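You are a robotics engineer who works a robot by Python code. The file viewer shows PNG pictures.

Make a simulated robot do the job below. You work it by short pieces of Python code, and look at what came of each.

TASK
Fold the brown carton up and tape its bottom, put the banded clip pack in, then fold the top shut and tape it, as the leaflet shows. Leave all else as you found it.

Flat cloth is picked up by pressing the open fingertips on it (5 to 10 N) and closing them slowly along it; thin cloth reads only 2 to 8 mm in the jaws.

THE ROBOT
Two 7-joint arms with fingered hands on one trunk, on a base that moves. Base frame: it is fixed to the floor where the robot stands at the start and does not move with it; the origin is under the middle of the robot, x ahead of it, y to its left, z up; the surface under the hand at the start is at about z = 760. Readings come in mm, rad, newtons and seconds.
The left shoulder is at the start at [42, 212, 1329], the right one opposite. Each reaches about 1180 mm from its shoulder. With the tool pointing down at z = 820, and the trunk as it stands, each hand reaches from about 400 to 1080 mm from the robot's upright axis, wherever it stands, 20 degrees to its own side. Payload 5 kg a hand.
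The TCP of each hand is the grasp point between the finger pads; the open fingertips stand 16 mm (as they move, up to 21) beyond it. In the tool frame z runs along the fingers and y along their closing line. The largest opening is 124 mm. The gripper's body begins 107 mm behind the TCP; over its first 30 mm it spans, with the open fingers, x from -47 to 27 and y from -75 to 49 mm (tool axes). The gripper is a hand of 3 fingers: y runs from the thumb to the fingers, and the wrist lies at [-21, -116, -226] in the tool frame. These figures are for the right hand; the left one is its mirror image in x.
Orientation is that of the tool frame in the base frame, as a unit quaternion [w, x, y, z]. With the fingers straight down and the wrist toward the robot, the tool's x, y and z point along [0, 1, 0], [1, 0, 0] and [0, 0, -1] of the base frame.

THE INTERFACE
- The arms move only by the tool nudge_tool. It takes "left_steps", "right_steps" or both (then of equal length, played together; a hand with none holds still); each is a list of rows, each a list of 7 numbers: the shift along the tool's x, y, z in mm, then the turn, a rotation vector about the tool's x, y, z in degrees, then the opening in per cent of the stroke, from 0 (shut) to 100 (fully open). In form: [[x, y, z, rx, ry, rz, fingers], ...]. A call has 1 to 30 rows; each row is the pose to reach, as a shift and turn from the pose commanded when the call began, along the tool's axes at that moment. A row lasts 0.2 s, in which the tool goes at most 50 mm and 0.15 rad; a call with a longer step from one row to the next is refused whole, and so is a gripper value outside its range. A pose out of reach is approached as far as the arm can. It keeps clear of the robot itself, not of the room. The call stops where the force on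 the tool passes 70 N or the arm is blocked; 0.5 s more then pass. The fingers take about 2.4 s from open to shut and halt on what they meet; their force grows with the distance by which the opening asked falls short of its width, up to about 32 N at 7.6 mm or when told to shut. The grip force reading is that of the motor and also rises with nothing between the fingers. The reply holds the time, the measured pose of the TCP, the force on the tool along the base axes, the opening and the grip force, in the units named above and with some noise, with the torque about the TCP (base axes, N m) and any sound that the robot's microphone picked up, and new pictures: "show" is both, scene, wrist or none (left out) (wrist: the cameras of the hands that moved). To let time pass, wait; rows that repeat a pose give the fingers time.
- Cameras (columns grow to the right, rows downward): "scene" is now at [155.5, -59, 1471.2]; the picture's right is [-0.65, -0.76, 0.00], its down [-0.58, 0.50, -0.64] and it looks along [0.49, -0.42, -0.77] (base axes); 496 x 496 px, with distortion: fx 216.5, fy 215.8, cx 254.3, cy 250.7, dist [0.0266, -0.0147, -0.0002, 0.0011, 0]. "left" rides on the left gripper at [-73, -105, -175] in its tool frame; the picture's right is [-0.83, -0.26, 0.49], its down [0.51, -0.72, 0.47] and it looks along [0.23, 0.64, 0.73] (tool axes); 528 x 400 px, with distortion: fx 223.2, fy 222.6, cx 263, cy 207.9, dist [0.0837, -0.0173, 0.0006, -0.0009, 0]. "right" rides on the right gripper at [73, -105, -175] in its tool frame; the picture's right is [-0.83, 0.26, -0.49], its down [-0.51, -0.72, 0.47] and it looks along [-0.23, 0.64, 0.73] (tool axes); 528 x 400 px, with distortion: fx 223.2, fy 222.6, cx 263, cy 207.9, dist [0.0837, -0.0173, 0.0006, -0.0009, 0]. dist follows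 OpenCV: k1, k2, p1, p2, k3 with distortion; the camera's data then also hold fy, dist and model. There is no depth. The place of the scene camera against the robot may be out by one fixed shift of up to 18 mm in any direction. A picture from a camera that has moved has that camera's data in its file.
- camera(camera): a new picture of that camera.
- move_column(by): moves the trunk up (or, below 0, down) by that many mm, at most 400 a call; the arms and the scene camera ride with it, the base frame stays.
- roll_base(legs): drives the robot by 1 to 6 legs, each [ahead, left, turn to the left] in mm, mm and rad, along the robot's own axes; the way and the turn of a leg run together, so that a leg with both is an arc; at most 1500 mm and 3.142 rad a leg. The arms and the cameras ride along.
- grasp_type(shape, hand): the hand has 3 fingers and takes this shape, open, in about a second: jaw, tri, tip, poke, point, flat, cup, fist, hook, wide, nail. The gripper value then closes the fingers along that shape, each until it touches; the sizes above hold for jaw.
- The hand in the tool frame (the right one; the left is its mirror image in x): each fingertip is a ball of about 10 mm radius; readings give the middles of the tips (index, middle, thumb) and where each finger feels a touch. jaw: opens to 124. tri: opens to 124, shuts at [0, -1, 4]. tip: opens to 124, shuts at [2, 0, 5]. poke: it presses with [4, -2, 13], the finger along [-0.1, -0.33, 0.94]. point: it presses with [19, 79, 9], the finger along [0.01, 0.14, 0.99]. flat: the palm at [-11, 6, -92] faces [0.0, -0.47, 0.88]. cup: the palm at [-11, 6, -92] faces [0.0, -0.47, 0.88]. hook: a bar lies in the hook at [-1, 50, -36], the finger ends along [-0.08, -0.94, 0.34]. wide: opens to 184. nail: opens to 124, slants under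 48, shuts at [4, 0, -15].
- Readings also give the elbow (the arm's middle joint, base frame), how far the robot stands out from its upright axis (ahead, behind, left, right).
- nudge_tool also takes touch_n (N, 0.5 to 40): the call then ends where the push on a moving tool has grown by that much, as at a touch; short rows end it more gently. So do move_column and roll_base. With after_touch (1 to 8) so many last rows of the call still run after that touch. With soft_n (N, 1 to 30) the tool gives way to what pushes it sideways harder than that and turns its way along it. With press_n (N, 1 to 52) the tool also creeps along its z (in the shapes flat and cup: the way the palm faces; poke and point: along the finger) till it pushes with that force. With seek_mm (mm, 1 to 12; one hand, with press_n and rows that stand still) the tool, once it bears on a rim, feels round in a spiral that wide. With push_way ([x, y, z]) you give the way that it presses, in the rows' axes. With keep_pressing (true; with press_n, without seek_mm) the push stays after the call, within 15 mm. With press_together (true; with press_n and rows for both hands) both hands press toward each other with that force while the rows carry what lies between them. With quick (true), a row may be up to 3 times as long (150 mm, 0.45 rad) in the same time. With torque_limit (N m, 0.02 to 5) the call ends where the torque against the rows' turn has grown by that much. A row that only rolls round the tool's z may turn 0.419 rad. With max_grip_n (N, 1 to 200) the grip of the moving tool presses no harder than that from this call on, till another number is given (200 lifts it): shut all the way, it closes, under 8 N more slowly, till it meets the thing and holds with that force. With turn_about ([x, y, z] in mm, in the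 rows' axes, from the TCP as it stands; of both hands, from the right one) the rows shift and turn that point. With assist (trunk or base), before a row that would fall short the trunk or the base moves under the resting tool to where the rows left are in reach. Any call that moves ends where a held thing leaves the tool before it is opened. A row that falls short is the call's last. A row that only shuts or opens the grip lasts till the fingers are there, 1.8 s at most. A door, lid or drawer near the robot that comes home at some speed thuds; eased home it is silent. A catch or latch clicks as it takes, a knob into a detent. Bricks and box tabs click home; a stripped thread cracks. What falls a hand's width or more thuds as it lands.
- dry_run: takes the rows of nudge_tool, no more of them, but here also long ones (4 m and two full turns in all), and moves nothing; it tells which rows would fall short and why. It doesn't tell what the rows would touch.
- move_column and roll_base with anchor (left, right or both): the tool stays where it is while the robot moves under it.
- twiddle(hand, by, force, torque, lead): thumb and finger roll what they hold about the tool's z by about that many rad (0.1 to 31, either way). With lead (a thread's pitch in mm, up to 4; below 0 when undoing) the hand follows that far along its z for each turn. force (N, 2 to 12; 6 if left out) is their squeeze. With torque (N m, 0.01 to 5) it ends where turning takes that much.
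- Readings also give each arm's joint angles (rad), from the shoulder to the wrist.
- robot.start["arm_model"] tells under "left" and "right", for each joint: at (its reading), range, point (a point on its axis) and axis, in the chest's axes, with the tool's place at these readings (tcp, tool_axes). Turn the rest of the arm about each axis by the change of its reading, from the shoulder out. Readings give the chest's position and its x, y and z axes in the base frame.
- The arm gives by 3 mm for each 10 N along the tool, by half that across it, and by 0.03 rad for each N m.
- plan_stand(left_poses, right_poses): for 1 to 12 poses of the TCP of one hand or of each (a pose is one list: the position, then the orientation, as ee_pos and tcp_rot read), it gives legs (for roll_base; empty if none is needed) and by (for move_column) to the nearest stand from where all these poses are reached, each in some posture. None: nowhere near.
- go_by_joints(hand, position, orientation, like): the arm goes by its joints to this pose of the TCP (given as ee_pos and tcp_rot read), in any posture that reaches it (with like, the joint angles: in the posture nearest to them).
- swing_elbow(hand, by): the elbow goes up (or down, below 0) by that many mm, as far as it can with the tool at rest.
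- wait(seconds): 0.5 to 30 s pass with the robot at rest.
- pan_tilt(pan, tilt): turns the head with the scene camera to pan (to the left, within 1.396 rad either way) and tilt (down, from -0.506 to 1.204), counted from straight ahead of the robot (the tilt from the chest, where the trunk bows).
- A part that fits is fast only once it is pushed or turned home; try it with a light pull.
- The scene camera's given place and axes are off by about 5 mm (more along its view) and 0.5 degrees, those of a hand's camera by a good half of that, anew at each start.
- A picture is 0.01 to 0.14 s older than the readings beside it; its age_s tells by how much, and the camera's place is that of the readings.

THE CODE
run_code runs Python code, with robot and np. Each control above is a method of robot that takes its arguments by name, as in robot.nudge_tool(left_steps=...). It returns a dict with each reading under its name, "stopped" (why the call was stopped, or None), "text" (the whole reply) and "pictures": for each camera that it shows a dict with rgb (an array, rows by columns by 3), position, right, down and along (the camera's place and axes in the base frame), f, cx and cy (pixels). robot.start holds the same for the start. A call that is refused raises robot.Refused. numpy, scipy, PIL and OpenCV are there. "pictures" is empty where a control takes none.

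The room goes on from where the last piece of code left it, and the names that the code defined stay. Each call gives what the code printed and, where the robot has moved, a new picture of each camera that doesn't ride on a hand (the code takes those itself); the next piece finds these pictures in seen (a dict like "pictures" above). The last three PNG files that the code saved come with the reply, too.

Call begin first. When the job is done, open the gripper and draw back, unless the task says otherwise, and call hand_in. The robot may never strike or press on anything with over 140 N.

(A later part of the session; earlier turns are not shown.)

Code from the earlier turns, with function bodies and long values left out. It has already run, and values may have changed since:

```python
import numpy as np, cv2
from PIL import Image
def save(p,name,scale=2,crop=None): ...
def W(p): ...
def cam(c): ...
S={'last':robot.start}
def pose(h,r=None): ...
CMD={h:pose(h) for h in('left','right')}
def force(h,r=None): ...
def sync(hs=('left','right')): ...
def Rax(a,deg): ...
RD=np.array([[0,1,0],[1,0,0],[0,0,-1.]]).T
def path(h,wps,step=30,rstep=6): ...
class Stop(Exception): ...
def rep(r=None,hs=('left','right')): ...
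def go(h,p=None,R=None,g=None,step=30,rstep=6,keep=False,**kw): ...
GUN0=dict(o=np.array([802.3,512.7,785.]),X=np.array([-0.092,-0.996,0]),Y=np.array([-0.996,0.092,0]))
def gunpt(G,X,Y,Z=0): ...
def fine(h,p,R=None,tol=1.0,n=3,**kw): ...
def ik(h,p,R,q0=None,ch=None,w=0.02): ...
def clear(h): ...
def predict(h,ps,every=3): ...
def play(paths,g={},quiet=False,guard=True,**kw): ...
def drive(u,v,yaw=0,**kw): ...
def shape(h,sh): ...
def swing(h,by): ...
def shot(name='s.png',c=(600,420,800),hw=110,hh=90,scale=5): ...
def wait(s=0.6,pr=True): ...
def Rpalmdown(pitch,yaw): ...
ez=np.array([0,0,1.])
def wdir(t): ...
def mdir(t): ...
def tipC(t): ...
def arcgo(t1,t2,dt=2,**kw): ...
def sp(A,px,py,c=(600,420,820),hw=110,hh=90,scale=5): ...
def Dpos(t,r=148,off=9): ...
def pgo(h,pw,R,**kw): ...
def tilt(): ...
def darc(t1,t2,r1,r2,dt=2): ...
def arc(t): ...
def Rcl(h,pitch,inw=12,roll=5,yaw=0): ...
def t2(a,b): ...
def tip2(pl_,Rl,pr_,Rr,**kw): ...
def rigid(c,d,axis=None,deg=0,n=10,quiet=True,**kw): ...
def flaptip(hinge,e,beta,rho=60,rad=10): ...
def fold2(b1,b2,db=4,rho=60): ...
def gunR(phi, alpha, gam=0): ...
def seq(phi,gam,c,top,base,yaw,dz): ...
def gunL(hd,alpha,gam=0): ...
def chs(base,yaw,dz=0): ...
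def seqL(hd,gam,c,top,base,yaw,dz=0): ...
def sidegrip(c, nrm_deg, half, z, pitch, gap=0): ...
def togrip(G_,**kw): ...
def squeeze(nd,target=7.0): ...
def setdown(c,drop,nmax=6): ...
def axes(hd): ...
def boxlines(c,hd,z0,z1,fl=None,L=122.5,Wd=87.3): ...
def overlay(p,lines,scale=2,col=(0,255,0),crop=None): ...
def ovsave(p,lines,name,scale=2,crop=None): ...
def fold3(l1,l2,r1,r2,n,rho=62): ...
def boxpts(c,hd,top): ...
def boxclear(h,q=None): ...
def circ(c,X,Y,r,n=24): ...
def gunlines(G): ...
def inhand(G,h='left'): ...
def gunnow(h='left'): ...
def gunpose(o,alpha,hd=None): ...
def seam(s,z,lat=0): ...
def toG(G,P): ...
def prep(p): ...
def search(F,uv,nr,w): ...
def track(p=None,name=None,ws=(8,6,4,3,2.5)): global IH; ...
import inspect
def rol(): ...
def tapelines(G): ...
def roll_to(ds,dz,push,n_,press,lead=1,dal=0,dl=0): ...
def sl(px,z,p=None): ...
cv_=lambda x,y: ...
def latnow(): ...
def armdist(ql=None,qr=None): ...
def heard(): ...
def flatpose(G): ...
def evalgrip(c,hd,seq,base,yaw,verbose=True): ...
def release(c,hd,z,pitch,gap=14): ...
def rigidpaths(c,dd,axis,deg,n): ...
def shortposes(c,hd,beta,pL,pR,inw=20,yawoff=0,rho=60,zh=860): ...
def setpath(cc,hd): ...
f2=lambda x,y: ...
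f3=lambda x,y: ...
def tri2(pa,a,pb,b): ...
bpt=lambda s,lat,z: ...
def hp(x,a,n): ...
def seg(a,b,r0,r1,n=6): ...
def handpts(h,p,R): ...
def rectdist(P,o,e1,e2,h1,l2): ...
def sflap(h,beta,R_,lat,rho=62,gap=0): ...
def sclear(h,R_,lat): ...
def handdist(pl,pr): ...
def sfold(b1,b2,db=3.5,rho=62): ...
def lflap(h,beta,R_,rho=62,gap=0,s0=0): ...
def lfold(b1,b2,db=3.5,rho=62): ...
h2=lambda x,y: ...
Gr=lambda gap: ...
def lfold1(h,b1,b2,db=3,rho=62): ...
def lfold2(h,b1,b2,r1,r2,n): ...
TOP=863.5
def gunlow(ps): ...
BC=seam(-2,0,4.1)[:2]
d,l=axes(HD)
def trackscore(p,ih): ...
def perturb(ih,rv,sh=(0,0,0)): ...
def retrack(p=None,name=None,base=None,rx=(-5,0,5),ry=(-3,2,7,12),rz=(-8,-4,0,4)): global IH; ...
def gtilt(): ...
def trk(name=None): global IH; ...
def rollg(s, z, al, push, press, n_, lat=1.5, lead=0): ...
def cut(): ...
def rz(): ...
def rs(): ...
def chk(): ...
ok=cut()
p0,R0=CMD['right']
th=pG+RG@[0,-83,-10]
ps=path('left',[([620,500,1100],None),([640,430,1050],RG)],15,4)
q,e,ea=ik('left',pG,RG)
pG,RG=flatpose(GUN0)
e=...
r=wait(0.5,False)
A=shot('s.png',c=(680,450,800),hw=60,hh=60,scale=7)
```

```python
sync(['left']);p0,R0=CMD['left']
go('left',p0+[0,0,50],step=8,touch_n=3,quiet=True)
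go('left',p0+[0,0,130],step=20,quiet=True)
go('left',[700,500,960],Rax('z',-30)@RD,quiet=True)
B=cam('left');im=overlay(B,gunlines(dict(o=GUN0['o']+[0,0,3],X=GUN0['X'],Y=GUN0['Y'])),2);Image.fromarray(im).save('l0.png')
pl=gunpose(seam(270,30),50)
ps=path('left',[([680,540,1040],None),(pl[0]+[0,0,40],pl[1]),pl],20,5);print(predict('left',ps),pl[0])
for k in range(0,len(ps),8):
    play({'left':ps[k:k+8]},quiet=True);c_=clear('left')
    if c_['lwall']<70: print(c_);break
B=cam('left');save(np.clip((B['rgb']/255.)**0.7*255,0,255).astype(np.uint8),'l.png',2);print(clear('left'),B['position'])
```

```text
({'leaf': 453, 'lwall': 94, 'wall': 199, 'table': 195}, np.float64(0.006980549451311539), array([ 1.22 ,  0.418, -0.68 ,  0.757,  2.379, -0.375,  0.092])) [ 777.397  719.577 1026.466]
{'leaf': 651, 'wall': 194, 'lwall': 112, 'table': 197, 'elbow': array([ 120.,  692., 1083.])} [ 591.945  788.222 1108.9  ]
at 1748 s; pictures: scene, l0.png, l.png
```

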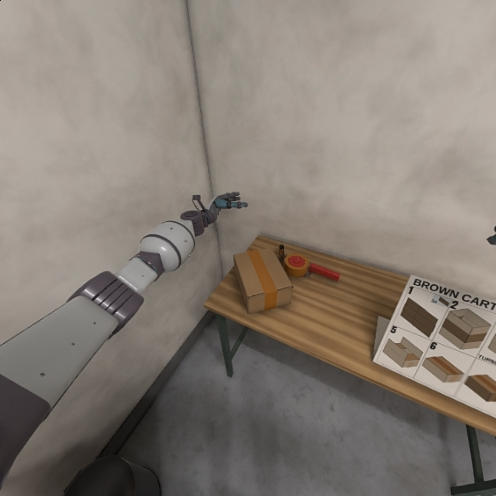

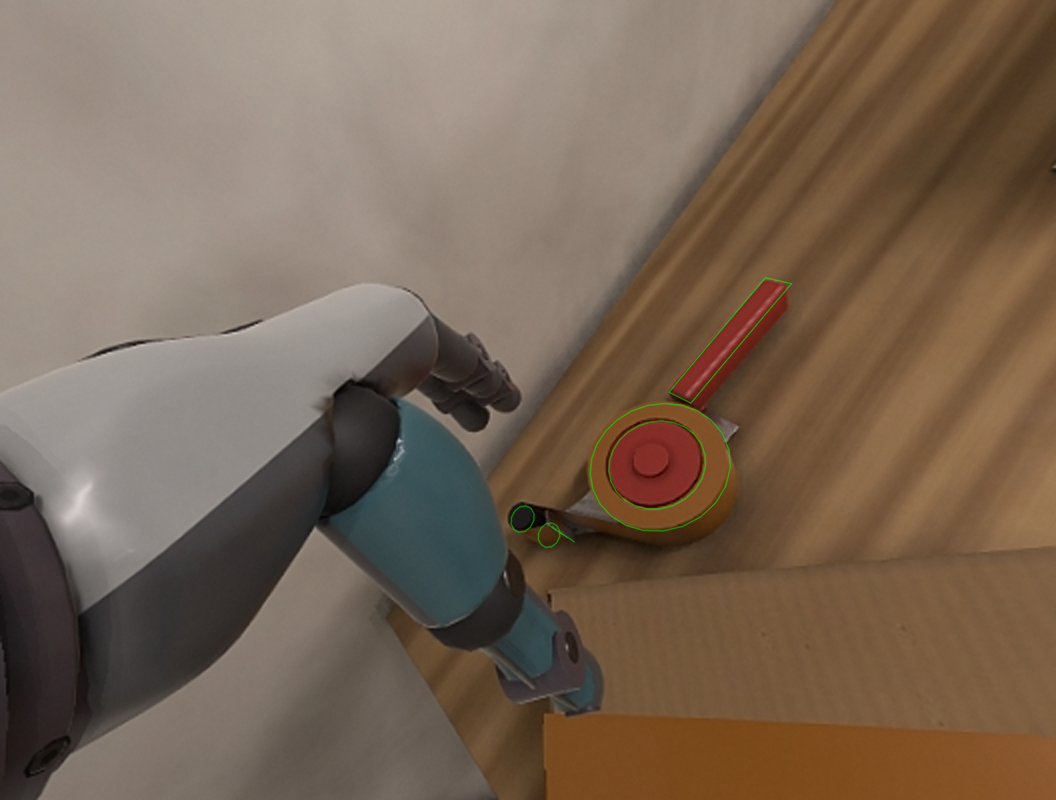

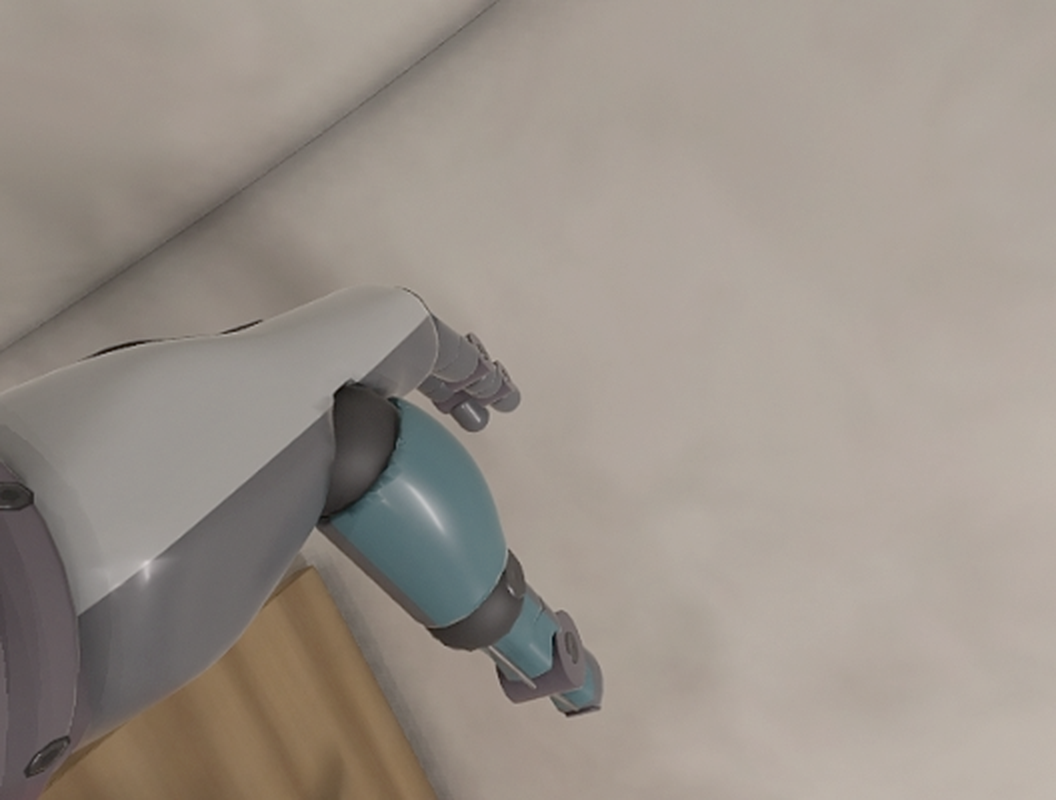

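```python
pl=gunpose(seam(215,20,-10),18);ps=path('left',[pl],20,4);print(predict('left',ps),pl[0])
for k in range(0,len(ps),4):
    play({'left':ps[k:k+4]},quiet=True);c_=clear('left')
    if c_['lwall']<70: print(c_);break
B=cam('left');save(np.clip((B['rgb']/255.)**0.7*255,0,255).astype(np.uint8),'l.png',2);print(clear('left'),(B['position']-np.r_[BC,TOP])@d)
```

```text
({'leaf': 662, 'lwall': 100, 'wall': 186, 'table': 182}, np.float64(0.029859707280023427), array([ 1.438,  0.461, -1.219,  0.634,  2.373, -0.448,  0.918])) [793.194 720.479 985.106]
{'leaf': 664, 'wall': 185, 'lwall': 102, 'table': 182, 'elbow': array([ 149.,  707., 1153.])} 267.96118140103937
at 1754 s; pictures: scene, l.png
```

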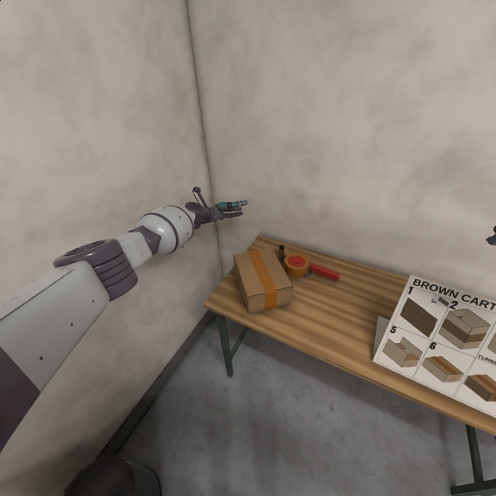

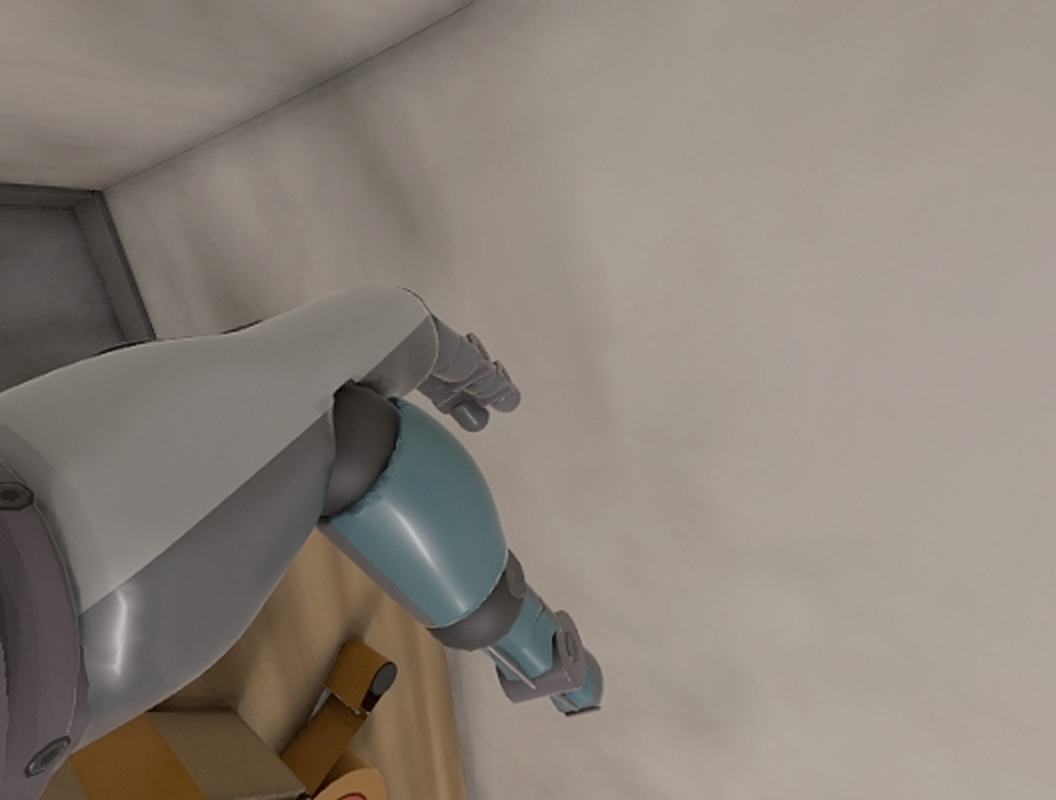

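```python
sync(['left'])
ps=path('left',[([680,620,1100],gunpose(seam(0,0),45)[1]),([430,480,1170],Rcl('left',80,24,0,25))],25,5);print(predict('left',ps))
for k in range(0,len(ps),6):
    play({'left':ps[k:k+6]},quiet=True);c_=clear('left')
    if c_['lwall']<85: swing('left',-80)
shape('left','jaw');shape('right','jaw');sync()
drive(-260,120,5)
r=robot.pan_tilt(pan=-0.05,tilt=0.65);S['last']=r
wait(20,False);rep();print(clear('left'),clear('right'))
A=cam('scene');save(A,'s.png',2.2)
A0_=W(robot.start['pictures']['scene']) if 'pictures' in robot.start else None
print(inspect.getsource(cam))
```

```text
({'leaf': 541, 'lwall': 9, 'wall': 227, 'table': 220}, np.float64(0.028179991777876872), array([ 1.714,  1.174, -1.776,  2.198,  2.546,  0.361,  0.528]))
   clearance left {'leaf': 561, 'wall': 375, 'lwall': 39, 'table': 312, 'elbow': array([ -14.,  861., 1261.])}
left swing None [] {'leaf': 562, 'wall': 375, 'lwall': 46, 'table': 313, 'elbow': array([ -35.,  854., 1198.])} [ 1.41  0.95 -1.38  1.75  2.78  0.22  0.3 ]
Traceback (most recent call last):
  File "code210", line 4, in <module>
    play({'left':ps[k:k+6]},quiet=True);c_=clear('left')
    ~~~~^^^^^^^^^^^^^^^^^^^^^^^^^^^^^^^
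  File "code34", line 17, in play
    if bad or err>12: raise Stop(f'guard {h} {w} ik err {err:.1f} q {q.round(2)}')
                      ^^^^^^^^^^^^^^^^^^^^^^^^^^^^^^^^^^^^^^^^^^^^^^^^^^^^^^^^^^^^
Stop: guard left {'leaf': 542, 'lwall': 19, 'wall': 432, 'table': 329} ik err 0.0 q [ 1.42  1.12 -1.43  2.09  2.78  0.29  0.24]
at 1761 s; pictures: scene
```

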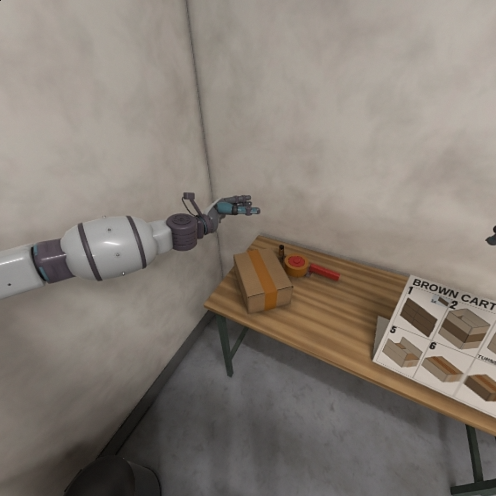

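```python
print(clear('left'))
print(clear('right'))
```

```text
{'leaf': 562, 'wall': 375, 'lwall': 46, 'table': 313, 'elbow': array([ -35.,  854., 1198.])}
{'leaf': 285, 'wall': 406, 'lwall': 885, 'table': 534, 'elbow': array([  85., -438., 1353.])}
at 1761 s; pictures: none, as the robot has not moved
```

```python
r=drive(-260,70,17)
print(clear('left'));print(clear('right'))
print(r['text'][:1500])
```

```text
base [-270.   69.] 16.9 None ['stops so far: 6, the hardest at 83 N']
{'leaf': 457, 'wall': 469, 'lwall': 182, 'table': 314, 'elbow': array([-130.,  718., 1199.])}
{'leaf': 323, 'wall': 501, 'lwall': 1021, 'table': 535, 'elbow': array([ -10., -574., 1354.])}
time: 1765.2
left_ee_pos: [569.6, 340.8, 1128.5]
left_tcp_rot: [0.566, 0.288, 0.637, -0.436]
left_contact_force: [-0.4, -0.5, -0.6]
left_wrist_torque: [0.01, 0.01, -0.02]
left_width: 119.2
left_grip_force: 0.0
left_shape: wide
left_fingertips: [[-8.1, 72.1, 4.0], [15.7, 72.9, 4.3], [0.3, -72.7, 0.4]]
left_joint angles: [1.408, 0.951, -1.381, 1.747, 2.78, 0.222, 0.297]
left_elbow: [-0.6, 730.3, 1197.7]
right_ee_pos: [345.2, -262.2, 1220.1]
right_tcp_rot: [-0.002, 0.462, 0.887, -0.002]
right_contact_force: [0.2, -0.8, 0.3]
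right_wrist_torque: [-0.02, -0.01, -0.02]
right_width: 116.6
right_grip_force: 0.0
right_shape: jaw
right_fingertips: [[9.5, 70.1, 4.0], [-15.2, 70.4, 5.2], [-0.5, -71.3, 1.3]]
right_joint angles: [1.194, 1.623, -0.649, 2.084, 1.723, -1.127, 0.0]
right_elbow: [-108.2, -561.6, 1355.3]
trunk travel left (down, up): [-514.0, 49.0]
robot x, y, heading: [-253.6, 115.6, 0.119]
stands out: [924.0, 260.0, 667.0, 770.0]
chest position: [-227.0, 118.0, 1335.9]
chest axes: [[0.9486, 0.1138, -0.2954], [-0.1191, 0.9929, 0.0001], [0.2933, 0.0351, 0.9554]]
head pan, tilt: [0.15, 0.702]
stops so far: 6, the hardest at 83 N
at 1765 s; pictures: scene
```

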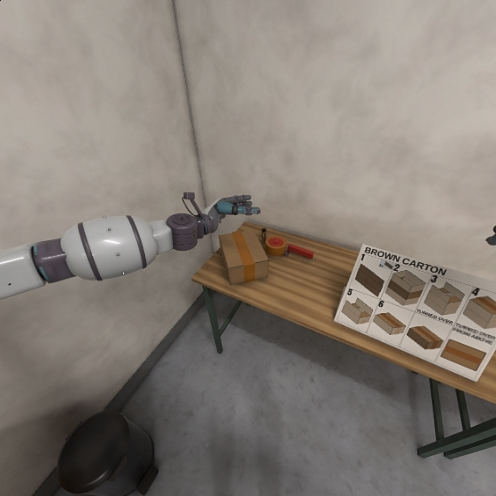

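```python
shape('left','jaw');shape('right','jaw')
r=robot.wait(seconds=20)
print(r['text'][:900])
p=robot.camera(camera='scene')['pictures']['scene']
from PIL import Image
im=Image.fromarray(p['rgb']).crop((180,190,340,310)).resize((960,720),Image.LANCZOS);im.save('final_scene.png')
p=robot.camera(camera='left')['pictures']['left']
Image.fromarray(p['rgb']).resize((1056,800),Image.LANCZOS).save('final_left.png')
```

```text
time: 1789.3
left_ee_pos: [570.0, 341.2, 1128.4]
left_tcp_rot: [0.567, 0.288, 0.637, -0.437]
left_contact_force: [-0.2, 0.1, -0.5]
left_mean force: [0.05, -0.01, 0.03]
left_wrist_torque: [-0.02, 0.0, 0.0]
left_width: 117.9
left_grip_force: 0.1
left_shape: jaw
left_fingertips: [[-8.6, 70.9, 4.5], [15.0, 71.9, 5.2], [0.3, -71.4, 2.6]]
left_joint angles: [1.408, 0.951, -1.379, 1.747, 2.779, 0.222, 0.297]
left_elbow: [0.4, 728.9, 1199.0]
right_ee_pos: [345.6, -261.8, 1220.0]
right_tcp_rot: [-0.001, 0.462, 0.887, -0.002]
right_contact_force: [0.4, 0.7, 0.7]
right_mean force: [0.04, 0.0, 0.03]
right_wrist_torque: [-0.02, 0.0, -0.02]
right_width: 116.6
right_grip_force: 0.1
right_shape: jaw
right_fingertips: [[9.5, 70.1, 4.0], [-15.2, 70.4, 5.2], [-0.5, -71.3, 1.3]]
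right_joint angles: [1.194, 1.623, -0.649, 2.084, 1.723, -1.129, 0.0]
right_elbow: [-108.2, -561.6, 1355.3]
trunk travel left (dow
at 1790 s; pictures: scene, final_scene.png, final_left.png
```

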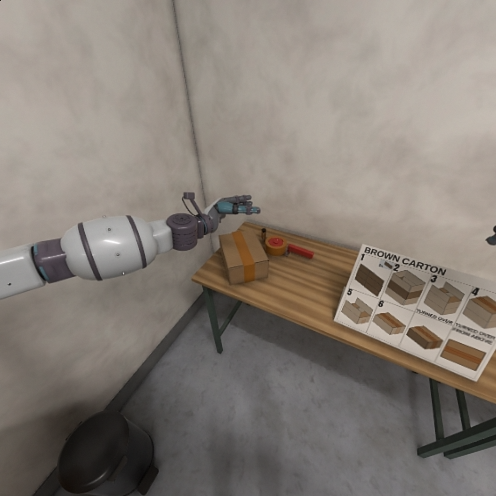

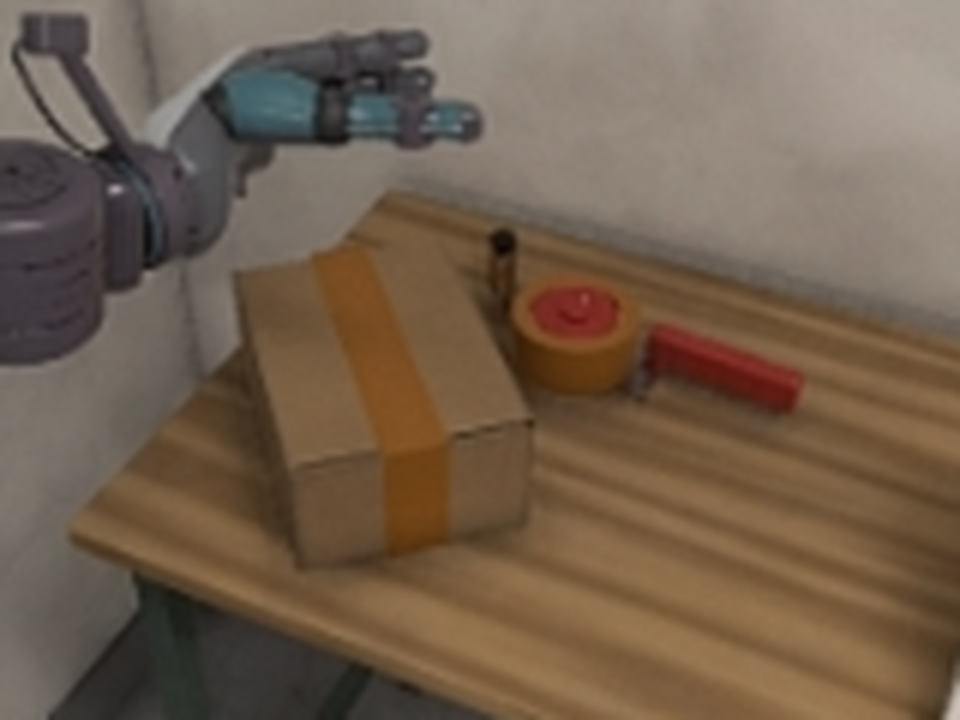

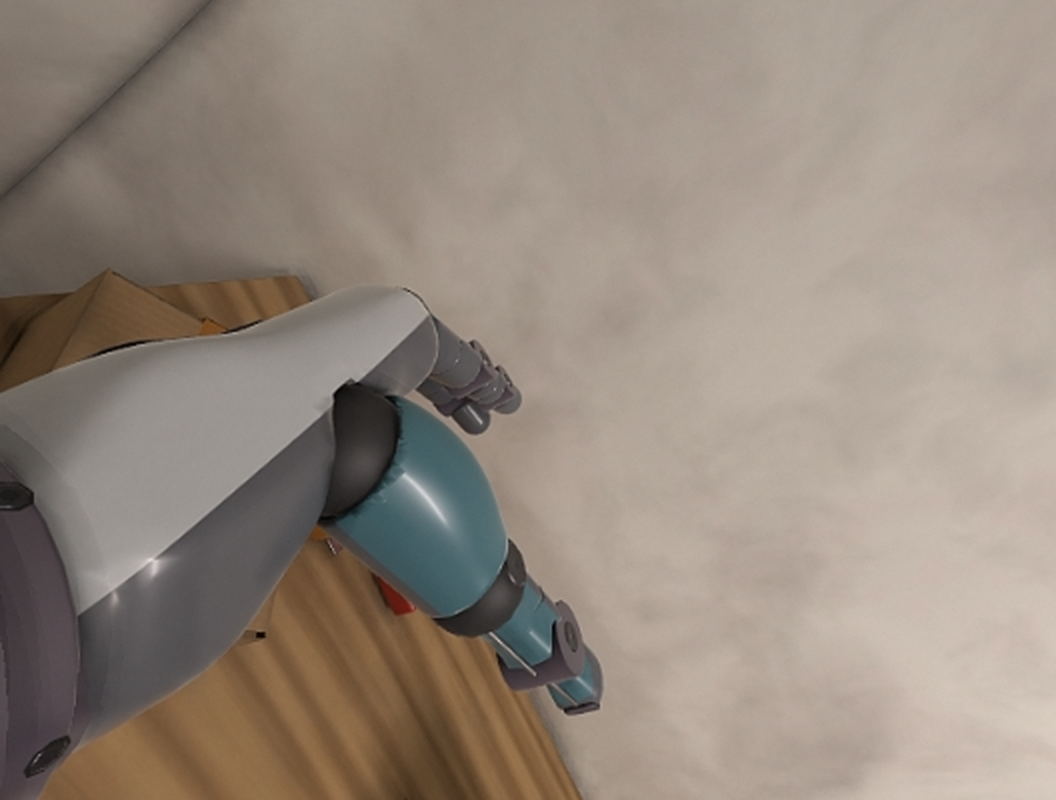

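Request:
hand_in()

```text
Handed in.
```

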